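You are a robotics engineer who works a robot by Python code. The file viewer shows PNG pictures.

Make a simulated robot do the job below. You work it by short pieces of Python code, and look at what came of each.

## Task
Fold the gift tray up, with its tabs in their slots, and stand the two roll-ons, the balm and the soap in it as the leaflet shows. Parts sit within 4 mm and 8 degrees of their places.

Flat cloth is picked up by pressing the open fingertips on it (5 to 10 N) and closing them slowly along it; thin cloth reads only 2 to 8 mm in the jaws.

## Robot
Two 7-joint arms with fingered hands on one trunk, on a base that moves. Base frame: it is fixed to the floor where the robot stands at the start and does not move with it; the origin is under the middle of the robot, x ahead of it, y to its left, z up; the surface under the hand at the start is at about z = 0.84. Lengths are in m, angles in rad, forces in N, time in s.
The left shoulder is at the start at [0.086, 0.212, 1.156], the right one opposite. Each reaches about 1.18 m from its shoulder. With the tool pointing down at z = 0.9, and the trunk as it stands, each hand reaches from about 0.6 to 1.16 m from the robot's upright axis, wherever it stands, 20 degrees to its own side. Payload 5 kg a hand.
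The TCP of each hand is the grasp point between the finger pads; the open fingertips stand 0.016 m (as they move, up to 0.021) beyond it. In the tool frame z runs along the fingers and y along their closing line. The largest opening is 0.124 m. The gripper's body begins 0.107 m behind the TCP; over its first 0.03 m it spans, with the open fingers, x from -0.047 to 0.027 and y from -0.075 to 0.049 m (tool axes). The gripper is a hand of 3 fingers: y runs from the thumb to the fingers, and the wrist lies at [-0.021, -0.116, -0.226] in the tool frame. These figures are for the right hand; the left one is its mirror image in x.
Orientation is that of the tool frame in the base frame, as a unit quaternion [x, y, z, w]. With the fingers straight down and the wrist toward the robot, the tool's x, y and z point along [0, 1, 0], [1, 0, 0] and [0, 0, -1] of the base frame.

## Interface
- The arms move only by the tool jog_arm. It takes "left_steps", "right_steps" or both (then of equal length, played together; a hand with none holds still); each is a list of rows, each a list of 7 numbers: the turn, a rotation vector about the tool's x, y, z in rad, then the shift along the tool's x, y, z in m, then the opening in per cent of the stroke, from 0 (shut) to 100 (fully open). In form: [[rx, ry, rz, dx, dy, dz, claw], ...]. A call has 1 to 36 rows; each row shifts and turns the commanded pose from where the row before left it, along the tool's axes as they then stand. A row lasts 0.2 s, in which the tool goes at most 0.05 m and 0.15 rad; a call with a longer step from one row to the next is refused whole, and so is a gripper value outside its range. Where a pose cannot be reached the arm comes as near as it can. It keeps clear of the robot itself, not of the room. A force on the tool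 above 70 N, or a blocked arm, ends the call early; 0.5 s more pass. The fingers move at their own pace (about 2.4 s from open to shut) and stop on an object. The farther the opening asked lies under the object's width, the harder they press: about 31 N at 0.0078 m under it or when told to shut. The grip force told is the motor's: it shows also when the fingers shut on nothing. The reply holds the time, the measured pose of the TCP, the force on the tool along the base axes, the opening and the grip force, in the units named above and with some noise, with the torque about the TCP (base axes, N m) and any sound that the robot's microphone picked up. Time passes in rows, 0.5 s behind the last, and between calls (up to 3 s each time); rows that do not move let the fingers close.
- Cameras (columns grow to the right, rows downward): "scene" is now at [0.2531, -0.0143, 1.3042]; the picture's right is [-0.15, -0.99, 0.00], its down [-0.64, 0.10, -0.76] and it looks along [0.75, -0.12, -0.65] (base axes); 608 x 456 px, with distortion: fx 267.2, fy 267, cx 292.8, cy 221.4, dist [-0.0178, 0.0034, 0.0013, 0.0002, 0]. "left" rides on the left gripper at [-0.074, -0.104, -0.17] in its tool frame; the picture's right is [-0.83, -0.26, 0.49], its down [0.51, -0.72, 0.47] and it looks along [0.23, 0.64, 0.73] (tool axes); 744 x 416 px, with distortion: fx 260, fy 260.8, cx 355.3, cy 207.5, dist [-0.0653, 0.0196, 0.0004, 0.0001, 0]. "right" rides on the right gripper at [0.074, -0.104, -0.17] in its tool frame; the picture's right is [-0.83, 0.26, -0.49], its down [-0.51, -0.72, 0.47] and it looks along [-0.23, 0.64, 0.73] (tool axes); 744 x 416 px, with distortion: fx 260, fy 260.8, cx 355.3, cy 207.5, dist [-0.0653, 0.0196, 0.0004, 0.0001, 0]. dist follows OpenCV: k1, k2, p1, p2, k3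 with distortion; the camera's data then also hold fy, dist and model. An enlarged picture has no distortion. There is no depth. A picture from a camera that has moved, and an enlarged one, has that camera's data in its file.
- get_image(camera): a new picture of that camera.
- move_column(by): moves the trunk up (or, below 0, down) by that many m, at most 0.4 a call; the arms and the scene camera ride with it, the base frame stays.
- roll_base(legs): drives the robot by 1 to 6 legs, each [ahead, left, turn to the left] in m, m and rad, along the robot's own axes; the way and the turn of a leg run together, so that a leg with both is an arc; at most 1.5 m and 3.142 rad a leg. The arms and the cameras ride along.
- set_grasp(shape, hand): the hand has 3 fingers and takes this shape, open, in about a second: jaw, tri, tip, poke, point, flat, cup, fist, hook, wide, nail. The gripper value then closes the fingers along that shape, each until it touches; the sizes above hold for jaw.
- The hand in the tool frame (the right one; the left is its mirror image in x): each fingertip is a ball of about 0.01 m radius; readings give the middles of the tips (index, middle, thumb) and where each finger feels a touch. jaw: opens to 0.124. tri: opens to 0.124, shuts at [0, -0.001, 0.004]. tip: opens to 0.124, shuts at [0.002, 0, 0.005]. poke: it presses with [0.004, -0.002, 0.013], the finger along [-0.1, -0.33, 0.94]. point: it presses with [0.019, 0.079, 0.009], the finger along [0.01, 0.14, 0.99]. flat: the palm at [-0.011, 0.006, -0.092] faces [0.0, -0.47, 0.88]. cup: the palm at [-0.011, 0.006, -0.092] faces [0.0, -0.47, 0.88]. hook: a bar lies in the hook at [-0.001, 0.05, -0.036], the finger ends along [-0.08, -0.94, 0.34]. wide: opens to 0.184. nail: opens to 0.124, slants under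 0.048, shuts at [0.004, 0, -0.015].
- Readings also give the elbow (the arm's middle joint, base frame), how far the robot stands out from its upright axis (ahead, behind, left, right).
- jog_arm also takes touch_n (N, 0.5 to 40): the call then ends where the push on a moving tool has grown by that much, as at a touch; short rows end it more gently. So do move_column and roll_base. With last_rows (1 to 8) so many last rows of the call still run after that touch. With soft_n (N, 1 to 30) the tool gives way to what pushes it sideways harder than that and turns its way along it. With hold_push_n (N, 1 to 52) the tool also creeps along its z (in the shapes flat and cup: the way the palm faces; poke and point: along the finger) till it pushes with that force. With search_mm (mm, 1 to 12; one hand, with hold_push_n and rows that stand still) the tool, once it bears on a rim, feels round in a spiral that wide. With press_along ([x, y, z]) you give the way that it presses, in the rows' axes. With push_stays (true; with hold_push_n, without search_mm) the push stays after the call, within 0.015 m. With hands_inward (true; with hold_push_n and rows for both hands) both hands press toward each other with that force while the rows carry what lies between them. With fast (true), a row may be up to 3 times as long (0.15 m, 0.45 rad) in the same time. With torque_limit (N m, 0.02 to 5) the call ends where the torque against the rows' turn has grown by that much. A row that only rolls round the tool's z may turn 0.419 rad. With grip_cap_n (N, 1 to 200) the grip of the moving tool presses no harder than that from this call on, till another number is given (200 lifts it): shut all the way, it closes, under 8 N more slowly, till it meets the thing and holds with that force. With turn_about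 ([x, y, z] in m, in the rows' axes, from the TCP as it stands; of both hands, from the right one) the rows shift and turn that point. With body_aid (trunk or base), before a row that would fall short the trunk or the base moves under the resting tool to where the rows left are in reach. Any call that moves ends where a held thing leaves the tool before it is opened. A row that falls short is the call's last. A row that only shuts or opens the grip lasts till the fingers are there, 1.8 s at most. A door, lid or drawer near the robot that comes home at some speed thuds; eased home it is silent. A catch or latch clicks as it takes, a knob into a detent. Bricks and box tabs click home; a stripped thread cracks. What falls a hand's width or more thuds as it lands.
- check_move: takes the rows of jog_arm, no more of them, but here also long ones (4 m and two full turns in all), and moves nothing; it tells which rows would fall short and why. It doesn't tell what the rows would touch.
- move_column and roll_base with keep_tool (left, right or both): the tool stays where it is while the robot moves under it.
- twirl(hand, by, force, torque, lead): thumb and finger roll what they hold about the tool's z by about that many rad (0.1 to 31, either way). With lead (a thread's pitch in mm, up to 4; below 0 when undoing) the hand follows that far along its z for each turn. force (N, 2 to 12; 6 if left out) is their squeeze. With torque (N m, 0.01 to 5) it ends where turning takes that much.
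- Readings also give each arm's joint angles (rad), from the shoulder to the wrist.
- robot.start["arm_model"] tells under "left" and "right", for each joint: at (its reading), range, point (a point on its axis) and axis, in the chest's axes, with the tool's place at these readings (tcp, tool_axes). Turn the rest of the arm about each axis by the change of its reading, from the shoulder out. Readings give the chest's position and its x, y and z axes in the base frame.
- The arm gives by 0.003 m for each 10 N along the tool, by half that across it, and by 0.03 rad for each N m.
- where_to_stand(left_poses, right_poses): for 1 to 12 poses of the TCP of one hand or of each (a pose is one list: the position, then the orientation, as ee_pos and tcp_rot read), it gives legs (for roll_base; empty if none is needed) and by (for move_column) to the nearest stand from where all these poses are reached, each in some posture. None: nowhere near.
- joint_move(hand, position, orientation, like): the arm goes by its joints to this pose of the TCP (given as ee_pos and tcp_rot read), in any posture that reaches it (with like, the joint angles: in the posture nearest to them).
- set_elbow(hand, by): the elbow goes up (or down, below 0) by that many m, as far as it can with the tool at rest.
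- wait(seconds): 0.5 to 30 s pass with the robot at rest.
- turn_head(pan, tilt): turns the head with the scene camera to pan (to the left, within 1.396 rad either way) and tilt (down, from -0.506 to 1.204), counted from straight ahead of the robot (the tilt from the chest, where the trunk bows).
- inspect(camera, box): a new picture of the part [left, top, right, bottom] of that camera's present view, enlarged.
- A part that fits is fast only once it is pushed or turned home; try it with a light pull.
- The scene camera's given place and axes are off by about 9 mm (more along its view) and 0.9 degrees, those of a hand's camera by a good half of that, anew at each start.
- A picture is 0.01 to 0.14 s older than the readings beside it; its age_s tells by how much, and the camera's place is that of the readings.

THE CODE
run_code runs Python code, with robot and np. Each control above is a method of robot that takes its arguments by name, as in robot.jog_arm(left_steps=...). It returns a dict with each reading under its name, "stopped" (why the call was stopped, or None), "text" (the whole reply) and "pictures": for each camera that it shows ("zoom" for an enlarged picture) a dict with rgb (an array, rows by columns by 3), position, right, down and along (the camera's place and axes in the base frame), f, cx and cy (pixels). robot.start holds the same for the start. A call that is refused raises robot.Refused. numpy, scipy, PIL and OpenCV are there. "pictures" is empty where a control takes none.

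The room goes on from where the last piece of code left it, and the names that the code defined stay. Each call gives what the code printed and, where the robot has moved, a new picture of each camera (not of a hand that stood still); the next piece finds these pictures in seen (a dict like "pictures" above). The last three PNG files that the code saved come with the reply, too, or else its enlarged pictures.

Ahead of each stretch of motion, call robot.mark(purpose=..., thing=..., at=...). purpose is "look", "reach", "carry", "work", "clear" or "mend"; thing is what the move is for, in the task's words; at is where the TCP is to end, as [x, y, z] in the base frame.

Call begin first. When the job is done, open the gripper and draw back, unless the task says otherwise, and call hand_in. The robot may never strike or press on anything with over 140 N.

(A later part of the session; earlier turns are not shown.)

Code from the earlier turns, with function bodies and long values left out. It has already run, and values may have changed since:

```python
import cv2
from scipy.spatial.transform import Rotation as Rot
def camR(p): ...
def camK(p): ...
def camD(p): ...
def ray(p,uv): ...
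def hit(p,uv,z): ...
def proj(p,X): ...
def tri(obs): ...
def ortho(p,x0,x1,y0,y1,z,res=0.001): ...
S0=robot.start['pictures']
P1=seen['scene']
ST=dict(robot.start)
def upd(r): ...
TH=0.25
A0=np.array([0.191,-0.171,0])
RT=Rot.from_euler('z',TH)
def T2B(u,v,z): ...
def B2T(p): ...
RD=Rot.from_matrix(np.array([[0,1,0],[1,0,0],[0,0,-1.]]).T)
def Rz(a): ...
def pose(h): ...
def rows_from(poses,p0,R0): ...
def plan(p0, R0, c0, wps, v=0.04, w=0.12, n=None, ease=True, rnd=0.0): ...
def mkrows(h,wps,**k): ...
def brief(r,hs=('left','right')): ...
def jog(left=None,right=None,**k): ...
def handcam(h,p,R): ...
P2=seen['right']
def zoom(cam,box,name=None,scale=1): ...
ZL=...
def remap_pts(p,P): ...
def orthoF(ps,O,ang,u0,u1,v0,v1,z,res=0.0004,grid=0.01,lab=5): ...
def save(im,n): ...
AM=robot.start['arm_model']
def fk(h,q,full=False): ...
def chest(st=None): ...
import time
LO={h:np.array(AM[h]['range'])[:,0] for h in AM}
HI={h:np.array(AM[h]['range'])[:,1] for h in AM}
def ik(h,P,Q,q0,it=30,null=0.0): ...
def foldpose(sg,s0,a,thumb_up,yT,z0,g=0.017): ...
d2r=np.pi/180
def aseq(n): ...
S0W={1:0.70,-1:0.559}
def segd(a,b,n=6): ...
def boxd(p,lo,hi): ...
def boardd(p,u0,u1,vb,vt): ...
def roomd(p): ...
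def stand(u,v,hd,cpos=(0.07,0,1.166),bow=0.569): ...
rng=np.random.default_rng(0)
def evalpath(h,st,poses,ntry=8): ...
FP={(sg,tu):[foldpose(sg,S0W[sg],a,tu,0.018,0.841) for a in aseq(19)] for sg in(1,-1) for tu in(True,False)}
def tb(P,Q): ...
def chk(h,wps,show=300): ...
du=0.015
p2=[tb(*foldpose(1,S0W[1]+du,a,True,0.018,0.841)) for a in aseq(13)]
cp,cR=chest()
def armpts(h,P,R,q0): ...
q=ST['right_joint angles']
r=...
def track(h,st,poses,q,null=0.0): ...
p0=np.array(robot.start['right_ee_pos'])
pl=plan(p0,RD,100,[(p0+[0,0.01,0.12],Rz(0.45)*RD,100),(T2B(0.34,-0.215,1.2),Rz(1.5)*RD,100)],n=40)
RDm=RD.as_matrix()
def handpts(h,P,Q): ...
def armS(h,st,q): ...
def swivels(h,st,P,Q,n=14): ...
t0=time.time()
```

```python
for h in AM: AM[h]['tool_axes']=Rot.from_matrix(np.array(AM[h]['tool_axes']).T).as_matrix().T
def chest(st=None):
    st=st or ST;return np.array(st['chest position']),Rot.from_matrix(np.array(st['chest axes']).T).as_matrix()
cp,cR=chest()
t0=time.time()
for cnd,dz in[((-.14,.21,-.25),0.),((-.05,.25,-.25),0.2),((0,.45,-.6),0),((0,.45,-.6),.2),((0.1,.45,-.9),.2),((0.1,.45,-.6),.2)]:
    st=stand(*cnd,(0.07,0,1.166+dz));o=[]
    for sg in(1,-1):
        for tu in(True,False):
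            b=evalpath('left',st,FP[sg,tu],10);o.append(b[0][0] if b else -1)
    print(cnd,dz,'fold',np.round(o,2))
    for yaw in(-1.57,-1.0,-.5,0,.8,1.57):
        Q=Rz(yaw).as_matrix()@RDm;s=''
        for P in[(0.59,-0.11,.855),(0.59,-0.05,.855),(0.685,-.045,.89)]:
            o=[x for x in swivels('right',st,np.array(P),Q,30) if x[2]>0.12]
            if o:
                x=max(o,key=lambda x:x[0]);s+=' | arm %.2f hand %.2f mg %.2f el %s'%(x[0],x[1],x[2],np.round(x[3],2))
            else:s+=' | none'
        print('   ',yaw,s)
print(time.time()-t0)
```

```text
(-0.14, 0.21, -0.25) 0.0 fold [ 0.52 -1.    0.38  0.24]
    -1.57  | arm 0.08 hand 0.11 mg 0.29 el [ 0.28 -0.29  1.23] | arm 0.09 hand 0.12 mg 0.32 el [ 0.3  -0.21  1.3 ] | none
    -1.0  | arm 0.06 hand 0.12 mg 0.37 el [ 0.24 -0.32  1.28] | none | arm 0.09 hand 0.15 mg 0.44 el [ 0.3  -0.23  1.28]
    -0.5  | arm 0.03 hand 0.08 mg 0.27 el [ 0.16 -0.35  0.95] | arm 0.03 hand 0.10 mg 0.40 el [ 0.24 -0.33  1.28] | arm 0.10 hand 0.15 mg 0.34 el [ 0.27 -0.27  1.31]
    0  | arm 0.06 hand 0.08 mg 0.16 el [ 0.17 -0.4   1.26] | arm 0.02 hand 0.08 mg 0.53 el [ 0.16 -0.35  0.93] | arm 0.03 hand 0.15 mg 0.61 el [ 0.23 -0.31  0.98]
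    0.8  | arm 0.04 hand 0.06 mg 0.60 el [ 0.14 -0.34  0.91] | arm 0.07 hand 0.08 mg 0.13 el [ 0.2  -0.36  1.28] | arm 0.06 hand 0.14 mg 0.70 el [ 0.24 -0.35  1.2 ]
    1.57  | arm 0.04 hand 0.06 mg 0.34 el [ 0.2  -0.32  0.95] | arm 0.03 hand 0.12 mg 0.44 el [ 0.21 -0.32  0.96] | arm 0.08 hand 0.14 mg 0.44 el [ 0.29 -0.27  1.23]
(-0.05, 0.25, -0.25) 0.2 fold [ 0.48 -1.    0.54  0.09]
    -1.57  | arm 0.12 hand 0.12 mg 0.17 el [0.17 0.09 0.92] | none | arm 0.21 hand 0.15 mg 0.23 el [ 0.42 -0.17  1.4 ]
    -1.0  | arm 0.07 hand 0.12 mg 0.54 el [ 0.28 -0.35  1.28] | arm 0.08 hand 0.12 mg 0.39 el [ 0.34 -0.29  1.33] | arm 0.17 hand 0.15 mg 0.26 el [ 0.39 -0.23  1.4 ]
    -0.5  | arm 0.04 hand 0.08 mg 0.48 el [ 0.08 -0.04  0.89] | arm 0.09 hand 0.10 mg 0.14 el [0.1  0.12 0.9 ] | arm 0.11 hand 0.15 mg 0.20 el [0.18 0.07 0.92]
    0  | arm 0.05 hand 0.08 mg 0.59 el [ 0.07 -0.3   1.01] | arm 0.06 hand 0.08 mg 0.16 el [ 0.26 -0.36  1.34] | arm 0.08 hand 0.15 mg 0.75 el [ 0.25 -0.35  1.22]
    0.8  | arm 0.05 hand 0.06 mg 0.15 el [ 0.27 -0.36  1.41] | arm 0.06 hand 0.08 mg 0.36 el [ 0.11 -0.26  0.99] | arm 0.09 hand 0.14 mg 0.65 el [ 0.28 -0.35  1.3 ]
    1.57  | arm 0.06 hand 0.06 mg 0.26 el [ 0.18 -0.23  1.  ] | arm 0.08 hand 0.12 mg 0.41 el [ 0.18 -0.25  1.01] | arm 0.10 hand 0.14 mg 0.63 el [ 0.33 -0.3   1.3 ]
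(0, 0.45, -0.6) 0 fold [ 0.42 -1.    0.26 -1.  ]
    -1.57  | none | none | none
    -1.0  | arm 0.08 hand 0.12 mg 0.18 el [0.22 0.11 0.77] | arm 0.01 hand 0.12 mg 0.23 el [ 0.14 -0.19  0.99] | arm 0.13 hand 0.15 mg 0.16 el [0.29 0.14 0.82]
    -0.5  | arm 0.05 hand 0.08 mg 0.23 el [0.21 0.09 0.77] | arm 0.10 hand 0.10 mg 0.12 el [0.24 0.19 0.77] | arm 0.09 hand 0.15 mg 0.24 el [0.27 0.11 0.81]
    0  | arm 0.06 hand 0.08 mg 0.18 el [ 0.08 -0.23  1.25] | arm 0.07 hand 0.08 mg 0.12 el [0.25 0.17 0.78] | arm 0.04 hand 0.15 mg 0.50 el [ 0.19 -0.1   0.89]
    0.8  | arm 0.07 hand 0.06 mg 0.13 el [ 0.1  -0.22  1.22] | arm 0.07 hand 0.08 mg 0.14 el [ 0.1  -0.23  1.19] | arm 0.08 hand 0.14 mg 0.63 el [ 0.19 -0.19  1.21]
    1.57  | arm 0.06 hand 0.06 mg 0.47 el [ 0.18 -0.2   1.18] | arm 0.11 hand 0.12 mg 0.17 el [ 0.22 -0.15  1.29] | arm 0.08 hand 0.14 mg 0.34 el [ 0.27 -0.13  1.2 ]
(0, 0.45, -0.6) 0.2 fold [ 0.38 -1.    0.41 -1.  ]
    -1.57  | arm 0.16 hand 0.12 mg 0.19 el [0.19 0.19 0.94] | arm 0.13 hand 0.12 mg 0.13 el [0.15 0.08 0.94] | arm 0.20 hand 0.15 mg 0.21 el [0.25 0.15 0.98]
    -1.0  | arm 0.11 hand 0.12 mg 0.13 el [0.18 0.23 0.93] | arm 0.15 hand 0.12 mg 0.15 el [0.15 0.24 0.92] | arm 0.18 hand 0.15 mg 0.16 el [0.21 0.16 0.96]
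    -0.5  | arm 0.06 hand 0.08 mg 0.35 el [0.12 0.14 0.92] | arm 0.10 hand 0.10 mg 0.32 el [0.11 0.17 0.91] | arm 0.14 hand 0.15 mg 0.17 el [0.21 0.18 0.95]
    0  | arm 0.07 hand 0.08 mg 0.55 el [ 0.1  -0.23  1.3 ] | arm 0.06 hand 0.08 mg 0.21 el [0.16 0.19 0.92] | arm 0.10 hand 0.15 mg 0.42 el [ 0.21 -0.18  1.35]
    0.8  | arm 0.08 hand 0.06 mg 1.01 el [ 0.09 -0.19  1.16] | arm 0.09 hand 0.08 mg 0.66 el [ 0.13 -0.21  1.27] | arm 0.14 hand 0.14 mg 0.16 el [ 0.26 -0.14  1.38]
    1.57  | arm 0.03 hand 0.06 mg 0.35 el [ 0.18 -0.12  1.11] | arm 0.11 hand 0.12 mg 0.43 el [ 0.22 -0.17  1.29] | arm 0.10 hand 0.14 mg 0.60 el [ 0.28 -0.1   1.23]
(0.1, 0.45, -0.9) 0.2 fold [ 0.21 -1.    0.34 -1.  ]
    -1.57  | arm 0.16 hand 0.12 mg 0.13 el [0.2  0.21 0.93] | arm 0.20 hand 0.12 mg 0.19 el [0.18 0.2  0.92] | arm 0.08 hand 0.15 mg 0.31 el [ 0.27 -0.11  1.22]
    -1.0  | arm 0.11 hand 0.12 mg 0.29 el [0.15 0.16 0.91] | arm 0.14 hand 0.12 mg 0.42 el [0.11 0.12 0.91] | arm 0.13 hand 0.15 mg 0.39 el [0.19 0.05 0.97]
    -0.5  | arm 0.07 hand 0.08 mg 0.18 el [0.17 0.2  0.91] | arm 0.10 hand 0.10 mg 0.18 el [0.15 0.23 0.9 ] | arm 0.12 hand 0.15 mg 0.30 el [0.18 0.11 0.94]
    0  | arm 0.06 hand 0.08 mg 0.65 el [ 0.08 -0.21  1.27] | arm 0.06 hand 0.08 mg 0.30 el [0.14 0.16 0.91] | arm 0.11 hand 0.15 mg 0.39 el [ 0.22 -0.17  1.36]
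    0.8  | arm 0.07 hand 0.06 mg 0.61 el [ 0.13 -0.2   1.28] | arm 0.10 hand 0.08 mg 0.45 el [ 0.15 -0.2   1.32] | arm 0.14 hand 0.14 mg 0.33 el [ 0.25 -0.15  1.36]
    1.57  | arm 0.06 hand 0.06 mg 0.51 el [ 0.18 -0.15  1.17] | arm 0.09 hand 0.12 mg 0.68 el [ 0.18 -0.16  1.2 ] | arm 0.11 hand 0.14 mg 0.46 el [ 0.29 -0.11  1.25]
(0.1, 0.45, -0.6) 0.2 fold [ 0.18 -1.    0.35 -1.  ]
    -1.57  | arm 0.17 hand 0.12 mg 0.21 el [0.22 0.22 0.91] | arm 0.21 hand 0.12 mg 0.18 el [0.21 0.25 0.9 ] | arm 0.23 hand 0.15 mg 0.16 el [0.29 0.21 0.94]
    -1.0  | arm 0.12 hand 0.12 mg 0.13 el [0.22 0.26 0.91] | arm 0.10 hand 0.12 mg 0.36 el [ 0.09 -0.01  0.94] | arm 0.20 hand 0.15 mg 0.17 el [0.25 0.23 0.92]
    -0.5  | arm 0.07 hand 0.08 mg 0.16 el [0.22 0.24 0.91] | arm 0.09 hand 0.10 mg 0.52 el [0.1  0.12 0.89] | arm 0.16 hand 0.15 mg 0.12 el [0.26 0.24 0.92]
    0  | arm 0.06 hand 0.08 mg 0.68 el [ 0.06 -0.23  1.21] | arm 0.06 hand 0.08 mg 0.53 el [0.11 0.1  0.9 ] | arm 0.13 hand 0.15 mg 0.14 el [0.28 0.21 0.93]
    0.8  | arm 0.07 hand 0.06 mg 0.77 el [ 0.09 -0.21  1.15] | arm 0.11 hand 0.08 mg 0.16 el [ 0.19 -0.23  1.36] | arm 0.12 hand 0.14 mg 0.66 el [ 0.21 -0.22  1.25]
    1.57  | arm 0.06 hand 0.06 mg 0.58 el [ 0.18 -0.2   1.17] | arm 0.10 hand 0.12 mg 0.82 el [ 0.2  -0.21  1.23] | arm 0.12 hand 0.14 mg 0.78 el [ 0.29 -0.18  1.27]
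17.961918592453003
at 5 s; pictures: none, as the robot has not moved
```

```python
def dense(wps,step=0.03,ang=0.15):
    out=[]
    for (P0,Q0),(P1,Q1) in zip(wps[:-1],wps[1:]):
        R0,R1=Rot.from_matrix(Q0),Rot.from_matrix(Q1);rv=(R0.inv()*R1).as_rotvec()
        n=int(max(np.linalg.norm(np.array(P1)-P0)/step,np.linalg.norm(rv)/ang))+1
        for t in np.linspace(0,1,n+1)[1:]: out.append((np.array(P0)+t*(np.array(P1)-P0),(R0*Rot.from_rotvec(t*rv)).as_matrix()))
    return out
def sim(h,st,q,wps):
    c,C,b=st;P,Q=fk(h,q);ps=dense([(c+C@P,C@Q)]+wps)
    qs,e=track(h,st,ps,q)
    A=[armS(h,st,x) for x in qs]
    cl=min(roomd(a[0]).min() for a in A);mg=np.minimum(qs-LO[h],HI[h]-qs).min()
    sc=min(np.hypot(np.linalg.norm((a[0][3:]-b)[:,:2],axis=1),np.maximum(0,a[0][3:,2]-c[2]-0.2)).min() for a in A)
    return dict(q=qs,e=e,cl=cl,mg=mg,sc=sc,A=A)
def holdQ(yaw,tilt): return Rz(yaw).as_matrix()@RDm@Rot.from_rotvec([tilt,0,0]).as_matrix()
print('tilt check wrist',holdQ(1.57,-0.3)@[-0.021,-0.116,-0.226])
du=0.10
def foldw(sg,tu):
    f=[foldpose(sg,S0W[sg]+du,a,tu,0.018,0.841) for a in aseq(13)]
    return [(f[0][0]+[0,.06,0],f[0][1])]+f+[(f[-1][0]+[0,.06,0],f[-1][1])]
t0=time.time()
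for cnd in[(0.05,.3,-.25),(0.05,.4,-.5),(0.15,.35,-.35),(0.15,.42,-.6),(0.22,.42,-.45)]:
  for dz in(0.1,0.2):
    st=stand(*cnd,(0.07,0,1.166+dz));print(cnd,dz)
    for seq in([(-1,False),(1,True)],[(1,True),(-1,False)],[(1,True),(-1,True)]):
        s=sim('left',st,ST['left_joint angles'],foldw(*seq[0])+foldw(*seq[1]))
        print('   L',seq,'e %.3f cl %.2f mg %.2f sc %.2f'%(s['e'],s['cl'],s['mg'],s['sc']))
    for yaw,tilt in[(1.57,0),(1.57,-.35),(0.8,0),(0,0)]:
        Q=holdQ(yaw,tilt)
        s=sim('right',st,ST['right_joint angles'],[(np.array([.70,-.1,1.15]),Q),(np.array([.69,-.11,.855]),Q),(np.array([.79,-.05,.855]),Q),(np.array([.68,-.045,.89]),Q)])
        print('   R',yaw,tilt,'e %.3f cl %.2f mg %.2f sc %.2f'%(s['e'],s['cl'],s['mg'],s['sc']),np.round(s['A'][-1][2][3],2))
print(time.time()-t0)
```

```text
tilt check wrist [ 0.0209 -0.1776  0.1816]
(0.05, 0.3, -0.25) 0.1
   L [(-1, False), (1, True)] e 0.117 cl 0.09 mg 0.02 sc 0.16
   L [(1, True), (-1, False)] e 0.038 cl 0.14 mg 0.02 sc 0.33
   L [(1, True), (-1, True)] e 0.000 cl 0.12 mg 0.14 sc 0.33
   R 1.57 0 e 0.020 cl 0.04 mg 0.02 sc 0.48 [ 0.35 -0.32  1.34]
   R 1.57 -0.35 e 0.002 cl 0.01 mg 0.02 sc 0.49 [ 0.32 -0.34  1.25]
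   R 0.8 0 e 0.000 cl 0.05 mg 0.07 sc 0.48 [ 0.33 -0.3   1.42]
   R 0 0 e 0.017 cl 0.11 mg 0.02 sc 0.42 [ 0.33 -0.32  1.39]
(0.05, 0.3, -0.25) 0.2
   L [(-1, False), (1, True)] e 0.079 cl 0.14 mg 0.02 sc 0.20
   L [(1, True), (-1, False)] e 0.079 cl 0.24 mg 0.02 sc 0.03
   L [(1, True), (-1, True)] e 0.210 cl 0.17 mg 0.02 sc 0.24
   R 1.57 0 e 0.048 cl 0.06 mg 0.02 sc 0.49 [ 0.37 -0.31  1.36]
   R 1.57 -0.35 e 0.083 cl 0.02 mg 0.02 sc 0.49 [ 0.34 -0.33  1.3 ]
   R 0.8 0 e 0.000 cl 0.05 mg 0.05 sc 0.49 [ 0.37 -0.3   1.45]
   R 0 0 e 0.185 cl 0.05 mg 0.02 sc 0.43 [ 0.38 -0.27  1.51]
(0.05, 0.4, -0.5) 0.1
   L [(-1, False), (1, True)] e 0.123 cl 0.09 mg 0.02 sc 0.16
   L [(1, True), (-1, False)] e 0.123 cl 0.13 mg 0.02 sc 0.08
   L [(1, True), (-1, True)] e 0.000 cl 0.11 mg 0.16 sc 0.27
   R 1.57 0 e 0.207 cl 0.01 mg 0.02 sc 0.47 [ 0.27 -0.23  1.2 ]
   R 1.57 -0.35 e 0.241 cl 0.01 mg 0.02 sc 0.49 [ 0.27 -0.23  1.19]
   R 0.8 0 e 0.093 cl 0.06 mg 0.02 sc 0.47 [ 0.23 -0.26  1.29]
   R 0 0 e 0.052 cl 0.10 mg 0.02 sc 0.44 [ 0.21 -0.27  1.28]
(0.05, 0.4, -0.5) 0.2
   L [(-1, False), (1, True)] e 0.044 cl 0.12 mg 0.02 sc 0.20
   L [(1, True), (-1, False)] e 0.044 cl 0.17 mg 0.02 sc 0.05
   L [(1, True), (-1, True)] e 0.000 cl 0.15 mg 0.16 sc 0.30
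   R 1.57 0 e 0.260 cl 0.03 mg 0.02 sc 0.48 [ 0.27 -0.23  1.29]
   R 1.57 -0.35 e 0.357 cl 0.02 mg 0.02 sc 0.49 [ 0.27 -0.24  1.29]
   R 0.8 0 e 0.128 cl 0.04 mg 0.02 sc 0.48 [ 0.24 -0.26  1.32]
   R 0 0 e 0.079 cl 0.10 mg 0.02 sc 0.44 [ 0.21 -0.27  1.3 ]
(0.15, 0.35, -0.35) 0.1
   L [(-1, False), (1, True)] e 0.142 cl 0.07 mg 0.02 sc 0.08
   L [(1, True), (-1, False)] e 0.142 cl 0.13 mg 0.02 sc 0.03
   L [(1, True), (-1, True)] e 0.000 cl 0.08 mg 0.13 sc 0.26
   R 1.57 0 e 0.000 cl 0.05 mg 0.05 sc 0.49 [ 0.36 -0.3   1.36]
   R 1.57 -0.35 e 0.004 cl 0.01 mg 0.02 sc 0.49 [ 0.32 -0.33  1.27]
   R 0.8 0 e 0.000 cl 0.05 mg 0.14 sc 0.48 [ 0.33 -0.3   1.42]
   R 0 0 e 0.003 cl 0.11 mg 0.02 sc 0.41 [ 0.32 -0.31  1.39]
(0.15, 0.35, -0.35) 0.2
   L [(-1, False), (1, True)] e 0.065 cl 0.11 mg 0.02 sc 0.14
   L [(1, True), (-1, False)] e 0.065 cl 0.16 mg 0.02 sc 0.03
   L [(1, True), (-1, True)] e 0.000 cl 0.14 mg 0.15 sc 0.27
   R 1.57 0 e 0.006 cl 0.06 mg 0.02 sc 0.49 [ 0.39 -0.3   1.4 ]
   R 1.57 -0.35 e 0.025 cl 0.01 mg 0.02 sc 0.49 [ 0.35 -0.32  1.32]
   R 0.8 0 e 0.000 cl 0.06 mg 0.11 sc 0.49 [ 0.37 -0.3   1.45]
   R 0 0 e 0.023 cl 0.11 mg 0.02 sc 0.42 [ 0.34 -0.32  1.41]
(0.15, 0.42, -0.6) 0.1
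   L [(-1, False), (1, True)] e 0.142 cl 0.09 mg 0.02 sc 0.12
   L [(1, True), (-1, False)] e 0.142 cl 0.14 mg 0.02 sc 0.05
   L [(1, True), (-1, True)] e 0.000 cl 0.08 mg 0.15 sc 0.25
   R 1.57 0 e 0.135 cl 0.02 mg 0.02 sc 0.47 [ 0.28 -0.25  1.21]
   R 1.57 -0.35 e 0.160 cl 0.00 mg 0.02 sc 0.49 [ 0.28 -0.25  1.2 ]
   R 0.8 0 e 0.060 cl 0.07 mg 0.02 sc 0.47 [ 0.25 -0.25  1.33]
   R 0 0 e 0.031 cl 0.11 mg 0.02 sc 0.43 [ 0.22 -0.26  1.31]
(0.15, 0.42, -0.6) 0.2
   L [(-1, False), (1, True)] e 0.064 cl 0.11 mg 0.02 sc 0.17
   L [(1, True), (-1, False)] e 0.064 cl 0.16 mg 0.02 sc 0.04
   L [(1, True), (-1, True)] e 0.000 cl 0.10 mg 0.16 sc 0.24
   R 1.57 0 e 0.188 cl 0.04 mg 0.02 sc 0.48 [ 0.3  -0.24  1.29]
   R 1.57 -0.35 e 0.231 cl 0.01 mg 0.02 sc 0.49 [ 0.3  -0.23  1.29]
   R 0.8 0 e 0.083 cl 0.07 mg 0.02 sc 0.48 [ 0.26 -0.26  1.36]
   R 0 0 e 0.243 cl 0.06 mg 0.02 sc 0.44 [ 0.27 -0.23  1.49]
(0.22, 0.42, -0.45) 0.1
   L [(-1, False), (1, True)] e 0.132 cl 0.06 mg 0.02 sc 0.03
   L [(1, True), (-1, False)] e 0.132 cl 0.15 mg 0.02 sc 0.02
   L [(1, True), (-1, True)] e 0.000 cl 0.09 mg 0.07 sc 0.20
   R 1.57 0 e 0.000 cl 0.06 mg 0.08 sc 0.49 [ 0.34 -0.26  1.35]
   R 1.57 -0.35 e 0.005 cl 0.00 mg 0.02 sc 0.49 [ 0.32 -0.27  1.28]
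   R 0.8 0 e 0.000 cl 0.06 mg 0.19 sc 0.49 [ 0.29 -0.26  1.39]
   R 0 0 e 0.001 cl 0.12 mg 0.02 sc 0.42 [ 0.27 -0.27  1.38]
(0.22, 0.42, -0.45) 0.2
   L [(-1, False), (1, True)] e 0.058 cl 0.08 mg 0.02 sc 0.08
   L [(1, True), (-1, False)] e 0.058 cl 0.16 mg 0.02 sc 0.02
   L [(1, True), (-1, True)] e 0.000 cl 0.09 mg 0.07 sc 0.19
   R 1.57 0 e 0.000 cl 0.07 mg 0.03 sc 0.49 [ 0.37 -0.26  1.4 ]
   R 1.57 -0.35 e 0.007 cl 0.01 mg 0.02 sc 0.49 [ 0.35 -0.27  1.33]
   R 0.8 0 e 0.000 cl 0.06 mg 0.16 sc 0.49 [ 0.33 -0.27  1.43]
   R 0 0 e 0.082 cl 0.14 mg 0.02 sc 0.43 [ 0.42 -0.21  1.52]
4.817943096160889
at 5 s; pictures: none, as the robot has not moved
```

```python
a=orthoF([S0['scene']],A0,TH,-0.6,2.2,-0.8,1.3,0.0,res=0.0035,grid=0.1,lab=5)
b=orthoF([S0['left']],A0,TH,-0.6,2.2,-0.8,1.3,0.0,res=0.0035,grid=0.1,lab=5)
c=orthoF([P1,P2],A0,TH,-0.6,2.2,-0.8,1.3,0.0,res=0.0035,grid=0.1,lab=5)
d=orthoF([S0['left']],A0,TH,-0.6,2.2,-0.8,1.3,0.9,res=0.0035,grid=0.1,lab=5)
save(np.vstack([np.hstack([a,b]),np.hstack([c,d])]),'a.png')
for z in(0,.1,.2,.3):print(B2T(hit(P1,(305,430),z)),hit(P1,(305,430),z))
print('counter corner',B2T(tri([(S0['scene'],(260,98)),(S0['left'],(345,43))])[0]))
z=zoom('left',[0,0,744,416],'b.png')
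```

```text
[-0.0231  0.0127  0.    ] [ 0.1654 -0.1644  0.    ]
[-0.0199  0.0185  0.1   ] [ 0.1671 -0.158   0.1   ]
[-0.0167  0.0242  0.2   ] [ 0.1688 -0.1517  0.2   ]
[-0.0135  0.03    0.3   ] [ 0.1705 -0.1453  0.3   ]
counter corner [ 1.733  -0.3474  0.8411]
at 5 s; pictures: a.png, b.png
```

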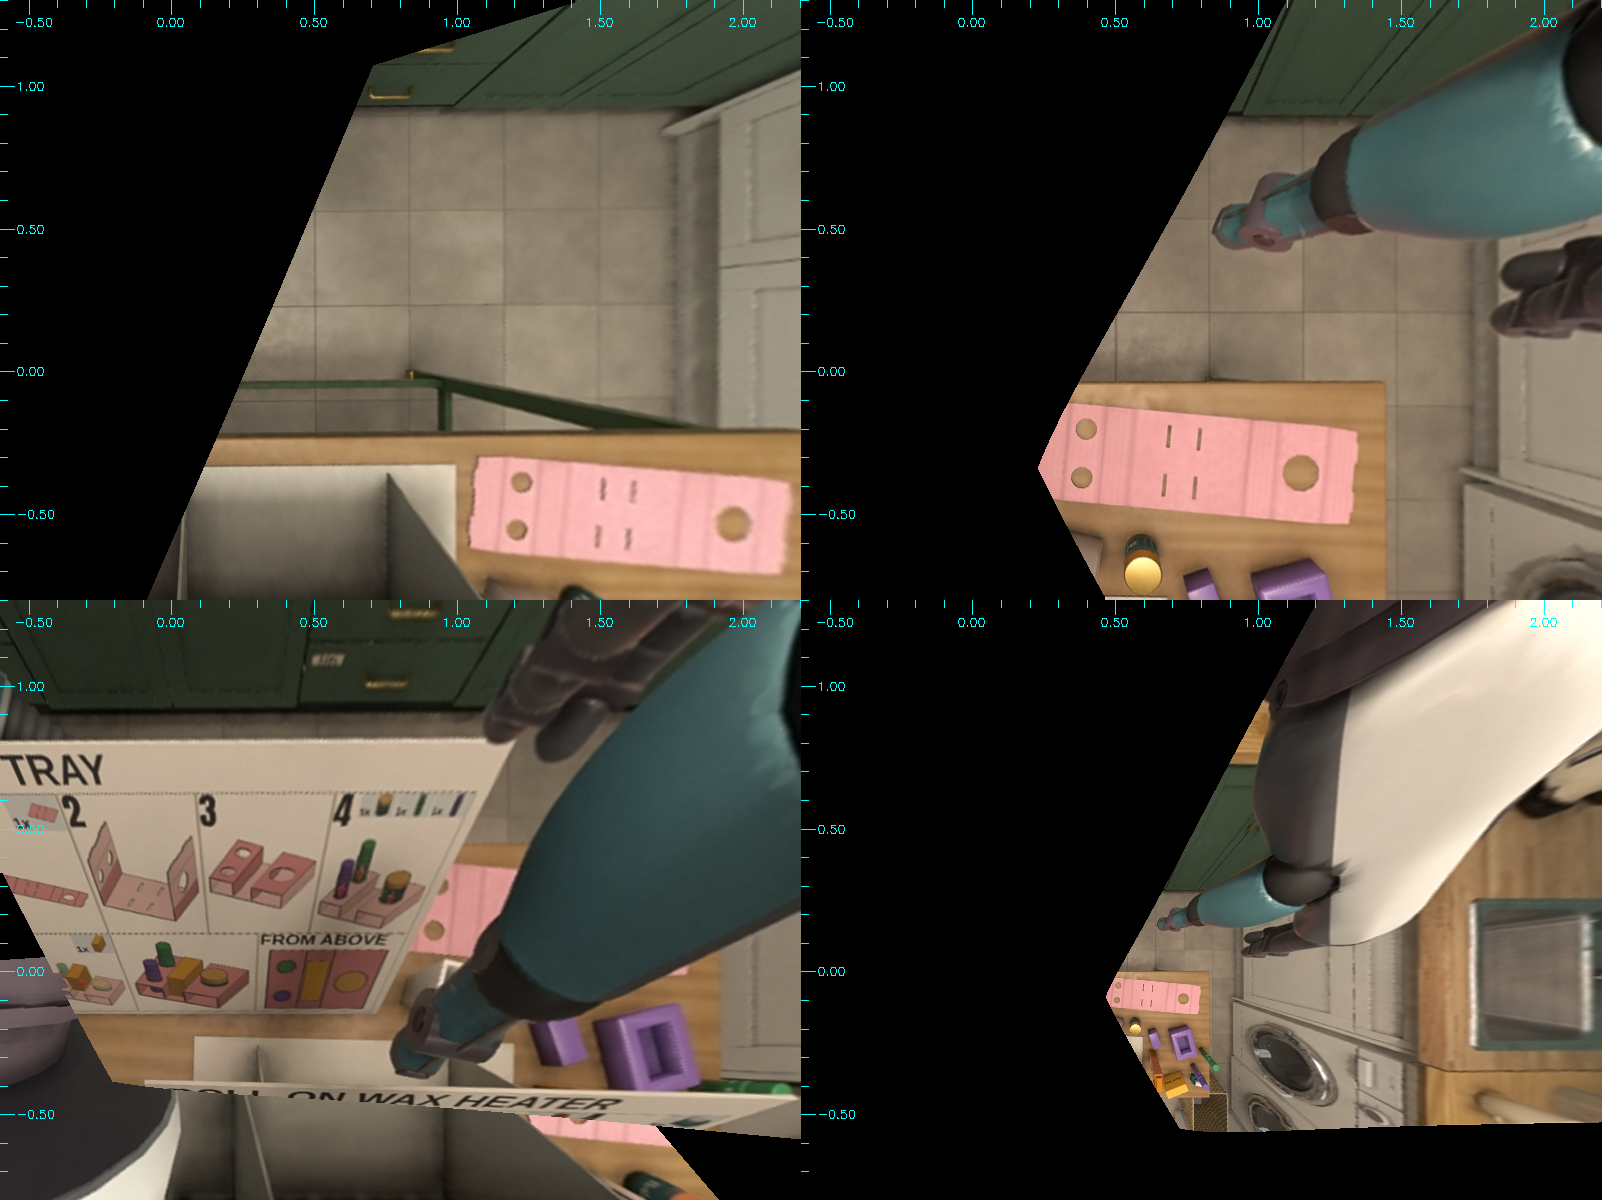

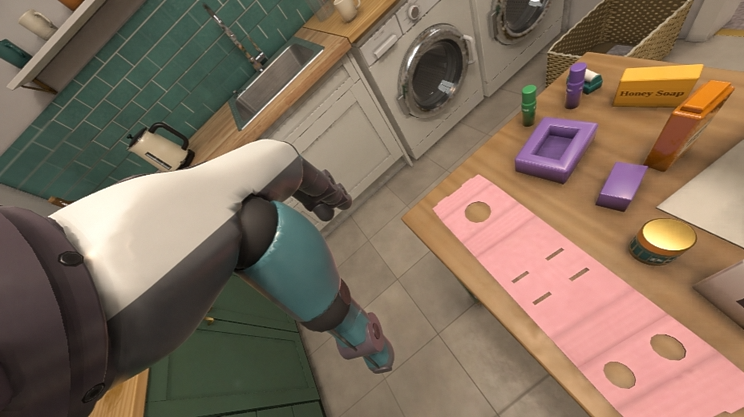

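```python
du=0.10
def mind(a,b): return np.linalg.norm(a[:,None]-b[None],axis=2).min()
t0=time.time();out=[]
for u in(0.0,0.08,0.16,0.24):
 for v in(0.28,0.35,0.42):
  for hd in(-.1,-.25,-.4):
   for dz in(0.1,0.2):
    st=stand(u,v,hd,(0.07,0,1.166+dz))
    Qs=holdQ(-.45,0)
    s0=sim('left',st,ST['left_joint angles'],[(np.array([.64,-.11,1.0]),Qs),(np.array([.64,-.11,.855]),Qs),(np.array([.74,-.045,.855]),Qs),(np.array([.80,.05,.93]),Qs)])
    s1=sim('left',st,s0['q'][-1],foldw(1,True));s2=sim('left',st,s1['q'][-1],foldw(-1,True))
    e=max(s['e'] for s in(s0,s1,s2))
    if e>0.002:continue
    Lm=[min(s[k] for s in(s0,s1,s2)) for k in('cl','mg','sc')]
    for yaw,tilt in[(0,0),(0,.3),(.4,.3),(.8,.3),(1.2,.4),(.4,.5)]:
        Q=holdQ(yaw,tilt)
        r1=sim('right',st,ST['right_joint angles'],[(np.array([.67,-.06,1.15]),Q),(np.array([.67,-.05,.855]),Q)])
        r2=sim('right',st,r1['q'][-1],[(np.array([.70,-.05,.92]),Q),(np.array([.77,-.05,.89]),Q),(np.array([.71,-.09,.89]),Q)])
        if max(r1['e'],r2['e'])>0.002:continue
        aa=min(min(mind(np.vstack(a[:2]),np.vstack(r1['A'][-1][:2])) for a in s1['A'][8:]),min(mind(np.vstack(a[:2]),np.vstack(r2['A'][-4][:2])) for a in s2['A']))
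        Rm=[min(s[k] for s in(r1,r2)) for k in('cl','mg')]
        sc=min((Lm[0]-.06)*4,Lm[1]*1.5,(Lm[2]-.2)*4,(Rm[0]-.08)*4,Rm[1]*1.5,(aa-.11)*4)
        out.append((sc,(u,v,hd,dz),(yaw,tilt),np.round(Lm,2),np.round(Rm,2),round(aa,2)))
out.sort(key=lambda x:-x[0])
for o in out[:25]:print(round(o[0],2),*o[1:])
print(time.time()-t0)
```

```text
0.21 (0.08, 0.35, -0.1, 0.1) (0.4, 0.3) [0.14 0.14 0.26] [0.16 0.17] 0.18
0.21 (0.08, 0.35, -0.1, 0.1) (0.8, 0.3) [0.14 0.14 0.26] [0.14 0.24] 0.17
0.21 (0.08, 0.35, -0.1, 0.1) (1.2, 0.4) [0.14 0.14 0.26] [0.16 0.19] 0.16
0.21 (0.08, 0.28, -0.1, 0.1) (0, 0) [0.15 0.14 0.28] [0.13 0.15] 0.17
0.2 (0.16, 0.35, -0.25, 0.2) (0, 0) [0.11 0.14 0.27] [0.13 0.15] 0.17
0.2 (0.16, 0.35, -0.1, 0.2) (0, 0.3) [0.13 0.13 0.27] [0.16 0.24] 0.18
0.2 (0.16, 0.35, -0.1, 0.2) (0.4, 0.3) [0.13 0.13 0.27] [0.16 0.27] 0.18
0.2 (0.16, 0.35, -0.1, 0.2) (0.8, 0.3) [0.13 0.13 0.27] [0.15 0.31] 0.17
0.2 (0.16, 0.35, -0.1, 0.2) (1.2, 0.4) [0.13 0.13 0.27] [0.17 0.27] 0.16
0.2 (0.16, 0.35, -0.1, 0.2) (0.4, 0.5) [0.13 0.13 0.27] [0.19 0.14] 0.16
0.2 (0.16, 0.28, -0.1, 0.2) (1.2, 0.4) [0.15 0.13 0.31] [0.18 0.13] 0.16
0.17 (0.16, 0.28, -0.1, 0.2) (0.8, 0.3) [0.15 0.13 0.31] [0.15 0.11] 0.17
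0.16 (0.16, 0.28, -0.1, 0.2) (0.4, 0.3) [0.15 0.13 0.31] [0.15 0.11] 0.18
0.15 (0.08, 0.35, -0.1, 0.1) (0, 0) [0.14 0.14 0.26] [0.12 0.25] 0.17
0.14 (0.16, 0.28, -0.1, 0.2) (0, 0.3) [0.15 0.13 0.31] [0.16 0.1 ] 0.18
0.14 (0.08, 0.28, -0.1, 0.1) (0.8, 0.3) [0.15 0.14 0.28] [0.14 0.09] 0.17
0.14 (0.16, 0.42, -0.25, 0.2) (0.4, 0.3) [0.1  0.14 0.23] [0.16 0.1 ] 0.18
0.14 (0.16, 0.42, -0.25, 0.2) (0.8, 0.3) [0.1  0.14 0.23] [0.15 0.2 ] 0.17
0.14 (0.16, 0.42, -0.25, 0.2) (1.2, 0.4) [0.1  0.14 0.23] [0.18 0.15] 0.16
0.13 (0.16, 0.42, -0.25, 0.2) (0, 0) [0.1  0.14 0.23] [0.11 0.24] 0.17
0.13 (0.08, 0.28, -0.1, 0.1) (1.2, 0.4) [0.15 0.14 0.28] [0.16 0.09] 0.16
0.12 (0.08, 0.42, -0.25, 0.2) (0.8, 0.3) [0.15 0.16 0.27] [0.16 0.08] 0.17
0.12 (0.08, 0.42, -0.25, 0.1) (0.8, 0.3) [0.09 0.15 0.26] [0.15 0.1 ] 0.17
0.11 (0.16, 0.28, -0.25, 0.2) (0, 0) [0.13 0.13 0.3 ] [0.13 0.08] 0.17
0.11 (0.08, 0.42, -0.25, 0.2) (0, 0) [0.15 0.16 0.27] [0.11 0.07] 0.17
20.076329708099365
at 5 s; pictures: none, as the robot has not moved
```

```python
robot.mark(purpose='reach',thing='gift tray',at=T2B(0.64,-0.11,1.0).tolist())
r=upd(robot.move_column(by=0.15));brief(r);print(ST['chest position'],ST['chest axes'],ST['stands out'])
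r=upd(robot.roll_base(legs=[[0.233,0.183,0.13]]));brief(r)
r=upd(robot.turn_head(pan=-0.6,tilt=0.88))
print(r['text']);print(B2T([*ST['robot x, y, heading'][:2],0]))
```

```text
t 7.6 stopped: None
  left [0.8307 0.0595 1.2693] q [ 0.707  0.707 -0.003  0.001] F [0.3, -0.1, 0.7] T [0.07, 0.02, -0.04] open 0.1235 grip 0.1
  right [ 0.5739 -0.2935  1.347 ] q [ 0.035  0.999  0.001 -0.001] F [0.3, 0.2, 0.9] T [-0.01, 0.04, 0.03] open 0.1235 grip 0.1
[0.0323, -0.0011, 1.3198] [[0.9409, 0.0002, -0.3388], [-0.0001, 1.0, 0.0002], [0.3388, -0.0002, 0.9409]] [0.927, 0.26, 0.408, 0.712]
t 10.5 stopped: None
  left [1.0345 0.3627 1.2711] q [0.659 0.752 0.    0.001] F [0.6, -0.7, -1.0] T [-0.03, -0.01, 0.0] open 0.1235 grip 0.1
  right [ 0.8234 -0.0212  1.3483] q [-0.029  1.     0.001 -0.001] F [0.1, 1.0, -0.1] T [0.02, 0.0, -0.03] open 0.1235 grip 0.1
t: 11.9
left_ee_pos: [1.0345, 0.3624, 1.271]
left_tcp_rot: [0.659, 0.752, 0.0, 0.001]
left_force: [0.3, 0.9, 0.4]
left_wrist_torque: [-0.03, 0.03, 0.02]
left_opening: 0.1235
left_grasp_force: 0.1
left_shape: jaw
left_fingertips: [[-0.0095, 0.0709, 0.0047], [0.0154, 0.0708, 0.0055], [0.0001, -0.0718, 0.0022]]
left_joint angles: [1.588, 0.269, -0.621, 1.571, 0.564, -1.906, 0.637]
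left_elbow: [0.6766, 0.579, 1.1903]
right_ee_pos: [0.8234, -0.0213, 1.3482]
right_tcp_rot: [-0.029, 1.0, 0.001, -0.001]
right_force: [-0.6, -0.1, -0.4]
right_wrist_torque: [0.02, 0.0, 0.03]
right_opening: 0.1235
right_grasp_force: 0.0
right_shape: jaw
right_fingertips: [[0.0095, 0.0712, 0.0028], [-0.0159, 0.0721, 0.0052], [0.0004, -0.0717, 0.0026]]
right_joint angles: [-0.178, 2.073, 0.792, 1.799, 2.571, -1.283, -0.991]
right_elbow: [0.4946, -0.3926, 1.5195]
trunk travel left (down, up): [-0.499, 0.065]
robot x, y, heading: [0.2204, 0.197, 0.13]
stands out: [0.926, 0.26, 0.408, 0.712]
chest position: [0.2486, 0.202, 1.3185]
chest axes: [[0.9336, 0.1204, -0.3374], [-0.1279, 0.9918, 0.0], [0.3346, 0.0431, 0.9414]]
head pan, tilt: [-0.6, 0.878]
[0.1195 0.3493 0.    ]
at 12 s; pictures: scene, right, left
```

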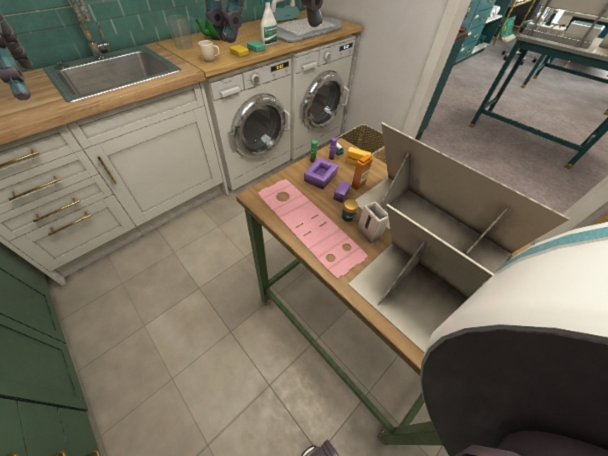

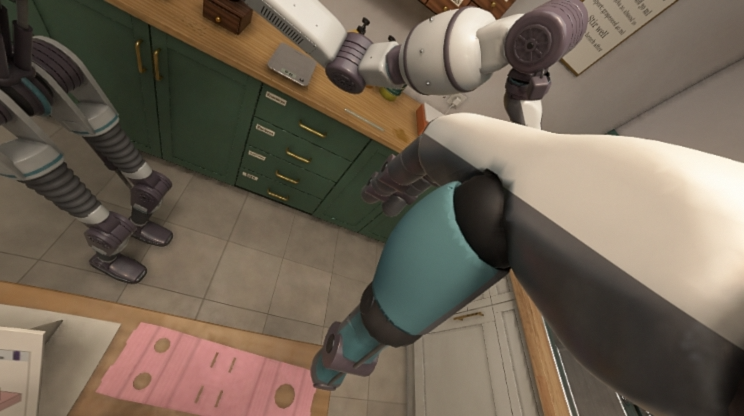

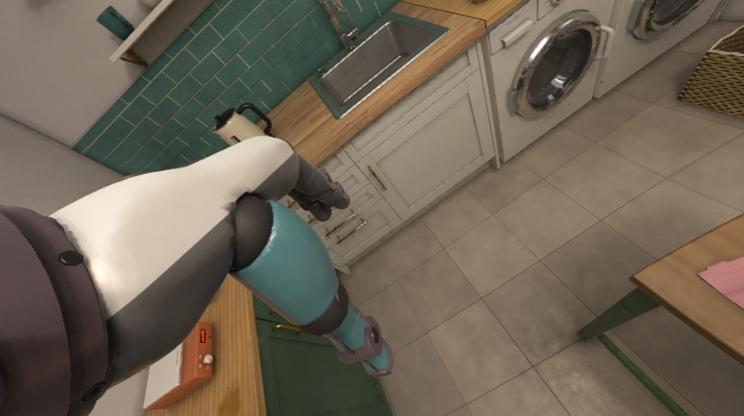

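```python
from scipy import ndimage as ndi
def pinkness(im):
    f=im.astype(float)+1;r,g,b=f[...,0],f[...,1],f[...,2]
    return (b-g)/r+0.0*r, r
def pinkmask(im,thr=-0.075):
    pk,r=pinkness(cv2.GaussianBlur(im,(0,0),0.8));f=im.astype(float)+1
    return (pk>thr)&(f[...,0]>1.18*f[...,1])&(r>110)
# blank model (s,w); origin midway between the slots
FEAT={'s1p':(-0.0187,0.0297),'s1m':(-0.0187,-0.0297),'s2p':(0.0187,0.0297),'s2m':(0.0187,-0.0297),'h1p':(-0.1189,0.0297),'h1m':(-0.1189,-0.0297),'h2':(0.1458,0)}
def feats(p,bl,z=0.8415,names=None,res=0.00015,dbg=None):
    # bl=(u,v,angle) guess in table frame; returns pixel of each opening's centre
    out={};O=T2B(bl[0],bl[1],0);ang=TH+bl[2];tiles=[]
    for k,(s,w) in FEAT.items():
        if names and k not in names:continue
        hs,hw=(0.017,0.028) if k[0]=='s' else ((0.028,0.028) if k!='h2' else (0.037,0.037))
        im=orthoF([p],O,ang,s-hs,s+hs,w-hw,w+hw,z,res=res,grid=0)
        L=im.astype(float).sum(2);f=cv2.GaussianBlur(im,(0,0),1.0).astype(float)
        m=pinkmask(im)
        if m.mean()<0.2:continue
        sc=f[...,2]+0.3*f[...,0];hi=np.median(sc[m])
        lab,n=ndi.label(~m)
        best=None
        exp={'s':0.0275*0.0047,'h':np.pi*(0.0133**2 if k!='h2' else 0.0223**2)}[k[0]]/res**2
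        for i in range(1,n+1):
            mm=lab==i
            if mm[0].any() or mm[-1].any() or mm[:,0].any() or mm[:,-1].any():continue
            a=mm.sum()
            if 0.6<a/exp<1.5 and (best is None or abs(np.log(a/exp))<best[0]):best=(abs(np.log(a/exp)),mm)
        if best is None:continue
        mm=best[1];ring=ndi.binary_dilation(mm,iterations=14)&~ndi.binary_dilation(mm,iterations=8)&m
        if ring.sum()<50:continue
        hi=np.median(sc[ring]);lo=np.median(sc[ndi.binary_erosion(mm,iterations=4)])
        m2=ndi.binary_fill_holes((sc<(hi+lo)/2)&ndi.binary_dilation(mm,iterations=7))
        yy,xx=np.nonzero(m2)
        X=O+Rz(ang).apply([s-hs+xx.mean()*res,w+hw-yy.mean()*res,z])
        out[k]=(proj(p,X)[0],X,m2.sum()/exp)
    return out
def fitbl(F):
    A=np.array([FEAT[k] for k in F]);B=np.array([B2T(F[k][1])[:2] for k in F])
    a=(A-A.mean(0))@[1,1j];b=(B-B.mean(0))@[1,1j];c=(b*a.conj()).sum()/(abs(a)**2).sum();an=np.angle(c)
    o=B.mean(0)@[1,1j]-np.exp(1j*an)*(A.mean(0)@[1,1j]);return np.array([o.real,o.imag,an]),abs(c),np.abs(b-c*a).max()
BL=np.array([0.6175,-0.098,-0.089])
def bpt(bl,s,w,z=0.8415): return T2B(bl[0],bl[1],0)+Rz(TH+bl[2]).apply([s,w,z])
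def zoomat(cam,P,name=None,pad=6,ref=None):
    ref=ref or robot.get_image(camera=cam)['pictures'][cam]
    uv=proj(ref,P);H,W=ref['rgb'].shape[:2];lo=np.clip(uv.min(0)-pad,0,[W-10,H-10]);hi=np.clip(uv.max(0)+pad,lo+10,[W,H])
    return zoom(cam,[lo[0],lo[1],hi[0],hi[1]],name)
def rect(bl,s0,s1,w0=-.06,w1=.06,z=0.8415): return np.array([bpt(bl,s,w,z) for s in(s0,s1) for w in(w0,w1)])
OBS=[]
def addobs(cam,p,bl,epoch,st=None,names=None,quiet=False):
    F=feats(p,bl,names=names);st=st or ST
    if len(F)==0:print(cam,'no features');return F
    o=dict(cam=cam,p={k:v for k,v in p.items() if k!='rgb'},F=F,epoch=epoch)
    if cam!='scene':o['tcp']=(np.array(st[cam+'_ee_pos']),Rot.from_quat(st[cam+'_tcp_rot']))
    OBS.append(o)
    if not quiet:print(cam,{k:round(v[2],2) for k,v in F.items()},fitbl(F) if len(F)>1 else '')
    return F
for p in(ZL[0],ZL[1],ZL[2],ZL[3]):addobs('left',p,BL,0,robot.start)
addobs('right',S0['right'],BL+[0.004,0.008,0],0,robot.start)
zs=zoomat('scene',rect(BL,-.19,.22),'a.png');addobs('scene',zs,BL,1)
zr=zoomat('right',rect(BL,-.15,.18),'b.png');addobs('right',zr,BL,1)
for pp in(S0['left'],S0['right']):
    pass
for h in('left','right'):
    p=seen[h];P,R=pose(h);print(h,R.inv().apply(p['position']-P),R.inv().apply(camR(p).T))
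    p=S0[h];P,R=np.array(robot.start[h+'_ee_pos']),Rot.from_quat(robot.start[h+'_tcp_rot']);print(h,R.inv().apply(p['position']-P),R.inv().apply(camR(p).T))
def curst():
    c,C=chest();return B2T(c),RT.inv().as_matrix()@C,B2T([*ST['robot x, y, heading'][:2],0])
st=curst();Qs=holdQ(-.45,0)
s0=sim('left',st,ST['left_joint angles'],[(np.array([.64,-.11,1.0]),Qs),(np.array([.64,-.11,.855]),Qs),(np.array([.74,-.045,.855]),Qs),(np.array([.80,.05,.93]),Qs)])
s1=sim('left',st,s0['q'][-1],foldw(1,True));s2=sim('left',st,s1['q'][-1],foldw(-1,True))
for s in(s0,s1,s2):print('L e %.3f cl %.2f mg %.2f sc %.2f'%(s['e'],s['cl'],s['mg'],s['sc']))
for yaw,tilt in[(0,0),(0,.3),(.4,.3),(.8,.3),(1.2,.4),(.4,.5)]:
    Q=holdQ(yaw,tilt)
    s=sim('right',st,ST['right_joint angles'],[(np.array([.67,-.06,1.15]),Q),(np.array([.67,-.05,.855]),Q),(np.array([.70,-.05,.92]),Q),(np.array([.77,-.05,.89]),Q),(np.array([.71,-.09,.89]),Q)])
    print(yaw,tilt,'R e %.3f cl %.2f mg %.2f sc %.2f'%(s['e'],s['cl'],s['mg'],s['sc']))
w=[(np.array([.64,-.11,.855]),Qs),(np.array([.74,-.045,.855]),Qs),(np.array([.80,.05,.93]),Qs)]+foldw(1,True)+foldw(-1,True)
print(chk('left',[tb(*x) for x in w])['text'][:400])
```

```text
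left {'h2': np.float64(0.99)} 
left {'s1p': np.float64(1.02), 's1m': np.float64(1.02), 's2p': np.float64(1.01), 's2m': np.float64(1.0)} (array([ 0.6175, -0.0976, -0.0921]), np.float64(1.000305741464463), np.float64(0.00013779134357552267))
left {'h1p': np.float64(0.98), 'h1m': np.float64(0.98)} (array([ 0.6169, -0.0978, -0.0926]), np.float64(1.0031617557526813), np.float64(6.938893903907228e-18))
left {'s1p': np.float64(0.99), 's1m': np.float64(1.0), 's2p': np.float64(1.0), 's2m': np.float64(1.0), 'h1p': np.float64(0.98), 'h1m': np.float64(0.98), 'h2': np.float64(0.99)} (array([ 0.6176, -0.0977, -0.0912]), np.float64(1.0032923507738558), np.float64(0.00035940532950456673))
right {'s1p': np.float64(1.02), 's1m': np.float64(1.04), 's2p': np.float64(0.98), 's2m': np.float64(1.02), 'h1m': np.float64(1.04), 'h2': np.float64(1.05)} (array([ 0.6211, -0.0897, -0.0934]), np.float64(1.0401536027387248), np.float64(0.0005143830825898378))
scene {'s1p': np.float64(0.98), 's1m': np.float64(0.97), 's2p': np.float64(0.97), 's2m': np.float64(0.96), 'h1p': np.float64(0.97), 'h1m': np.float64(0.97), 'h2': np.float64(1.0)} (array([ 0.618 , -0.088 , -0.0888]), np.float64(1.009035625468505), np.float64(0.0004705502514902918))
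right {'s1p': np.float64(1.06), 's1m': np.float64(1.07), 's2p': np.float64(1.07), 's2m': np.float64(1.08), 'h1p': np.float64(1.03), 'h1m': np.float64(1.03), 'h2': np.float64(1.07)} (array([ 0.6161, -0.1086, -0.0938]), np.float64(1.0336536377142693), np.float64(0.00016282231970326798))
left [-0.0737 -0.1043 -0.1702] [[-0.8305 -0.2629  0.4911]
 [ 0.5073 -0.7212  0.4718]
 [ 0.2301  0.6409  0.7323]]
left [-0.0736 -0.104  -0.1709] [[-0.8298 -0.2629  0.4923]
 [ 0.507  -0.7237  0.4682]
 [ 0.2332  0.6381  0.7339]]
right [ 0.0749 -0.1029 -0.1727] [[-0.8285  0.2628 -0.4944]
 [-0.5086 -0.7225  0.4684]
 [-0.2342  0.6395  0.7324]]
right [ 0.0757 -0.1074 -0.1709] [[-0.8309  0.2614 -0.4911]
 [-0.5065 -0.7205  0.4735]
 [-0.2301  0.6422  0.7311]]
L e 0.000 cl 0.15 mg 0.08 sc 0.29
L e 0.058 cl 0.24 mg 0.02 sc 0.19
L e 0.139 cl 0.13 mg 0.02 sc 0.22
0 0 R e 0.000 cl 0.12 mg 0.27 sc 0.46
0 0.3 R e 0.001 cl 0.18 mg 0.02 sc 0.43
0.4 0.3 R e 0.000 cl 0.16 mg 0.10 sc 0.46
0.8 0.3 R e 0.000 cl 0.15 mg 0.21 sc 0.47
1.2 0.4 R e 0.000 cl 0.17 mg 0.16 sc 0.47
0.4 0.5 R e 0.000 cl 0.19 mg 0.04 sc 0.44
every row is in reach
left fingertips at the last pose, as now bent (base frame): [[0.921, 0.093, 0.869], [0.921, 0.092, 0.844], [0.782, 0.06, 0.86]]
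at 12 s; pictures: scene, a.png, b.png
```

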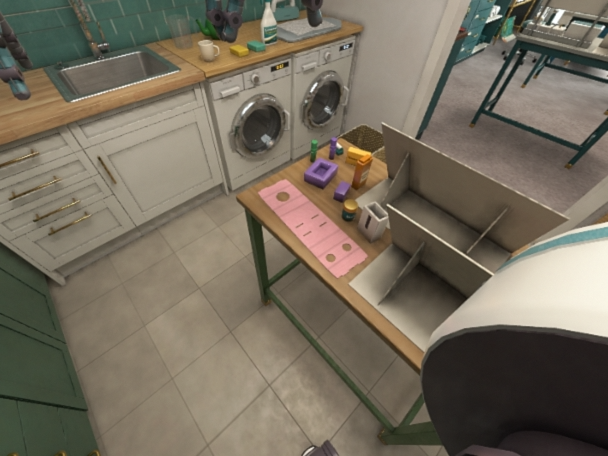

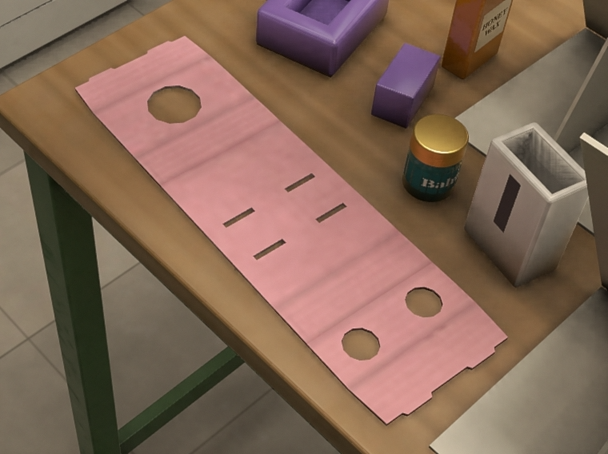

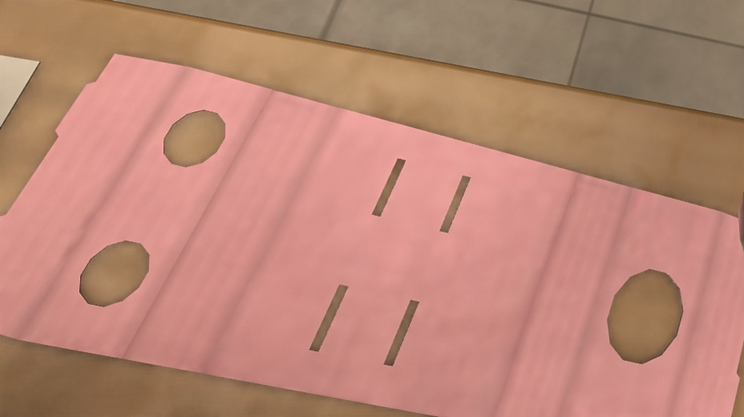

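```python
for cam in('right','left','scene'):
    for i in range(3):
        r=robot.get_image(camera=cam);p=r['pictures'][cam];print(cam,p['position'],p['along'],p['right'])
print(r.keys(),r['text'])
for i in range(3):
    z=zoomat('right',rect(BL,-.15,.18));print(z['position'],z['along'],z['f'],z['cx'],z['cy'],fitbl(feats(z,BL)))
print(seen['right']['position'],seen['left']['position'])
cp,cR=chest()
for h in('left','right'):
    P,Q=fk(h,ST[h+'_joint angles']);print(h,cp+cR@P-np.array(ST[h+'_ee_pos']),(Rot.from_matrix(cR@Q)*pose(h)[1].inv()).as_rotvec())
```

```text
right [ 0.7549 -0.1287  1.5208] [ 0.1952  0.6534 -0.7315] [0.8129 0.3094 0.4933]
right [ 0.7549 -0.1287  1.5208] [ 0.1952  0.6534 -0.7315] [0.8129 0.3094 0.4933]
right [ 0.7549 -0.1287  1.5208] [ 0.1952  0.6534 -0.7315] [0.8129 0.3094 0.4933]
left [0.9405 0.2759 1.4412] [ 0.6063  0.3113 -0.7318] [-0.1509 -0.8585 -0.4902]
left [0.9405 0.2759 1.4412] [ 0.6063  0.3113 -0.7318] [-0.1509 -0.8585 -0.4902]
left [0.9405 0.2759 1.4412] [ 0.6063  0.3113 -0.7318] [-0.1509 -0.8585 -0.4902]
scene [0.3926 0.1718 1.4581] [ 0.5686 -0.2902 -0.7697] [-0.4547 -0.8906 -0.0001]
scene [0.3926 0.1718 1.4581] [ 0.5686 -0.2902 -0.7697] [-0.4547 -0.8906 -0.0001]
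scene [0.3926 0.1718 1.4581] [ 0.5686 -0.2902 -0.7697] [-0.4547 -0.8906 -0.0001]
dict_keys(['stopped', 'text', 'taken', 'pictures']) taken
[ 0.7549 -0.1287  1.5208] [ 0.1952  0.6534 -0.7315] 911.0 901.1 -364.6 (array([ 0.6161, -0.1086, -0.0938]), np.float64(1.0336701037036877), np.float64(0.00015562741825727832))
[ 0.7549 -0.1287  1.5208] [ 0.1952  0.6534 -0.7315] 911.0 901.1 -364.6 (array([ 0.6161, -0.1086, -0.0938]), np.float64(1.0336532593578747), np.float64(0.00016163781308808401))
[ 0.7549 -0.1287  1.5208] [ 0.1952  0.6534 -0.7315] 911.0 901.1 -364.6 (array([ 0.6161, -0.1086, -0.0938]), np.float64(1.0336655759709905), np.float64(0.00016080805105733173))
[ 0.7549 -0.1287  1.5208] [0.9405 0.2759 1.4412]
left [-0.0008  0.0007  0.0004] [ 0.0016 -0.0008 -0.0019]
right [-0.0004  0.0008  0.0011] [ 0.0007 -0.002  -0.0004]
at 12 s; pictures: 077_zoom.png, 079_zoom.png, 081_zoom.png
```

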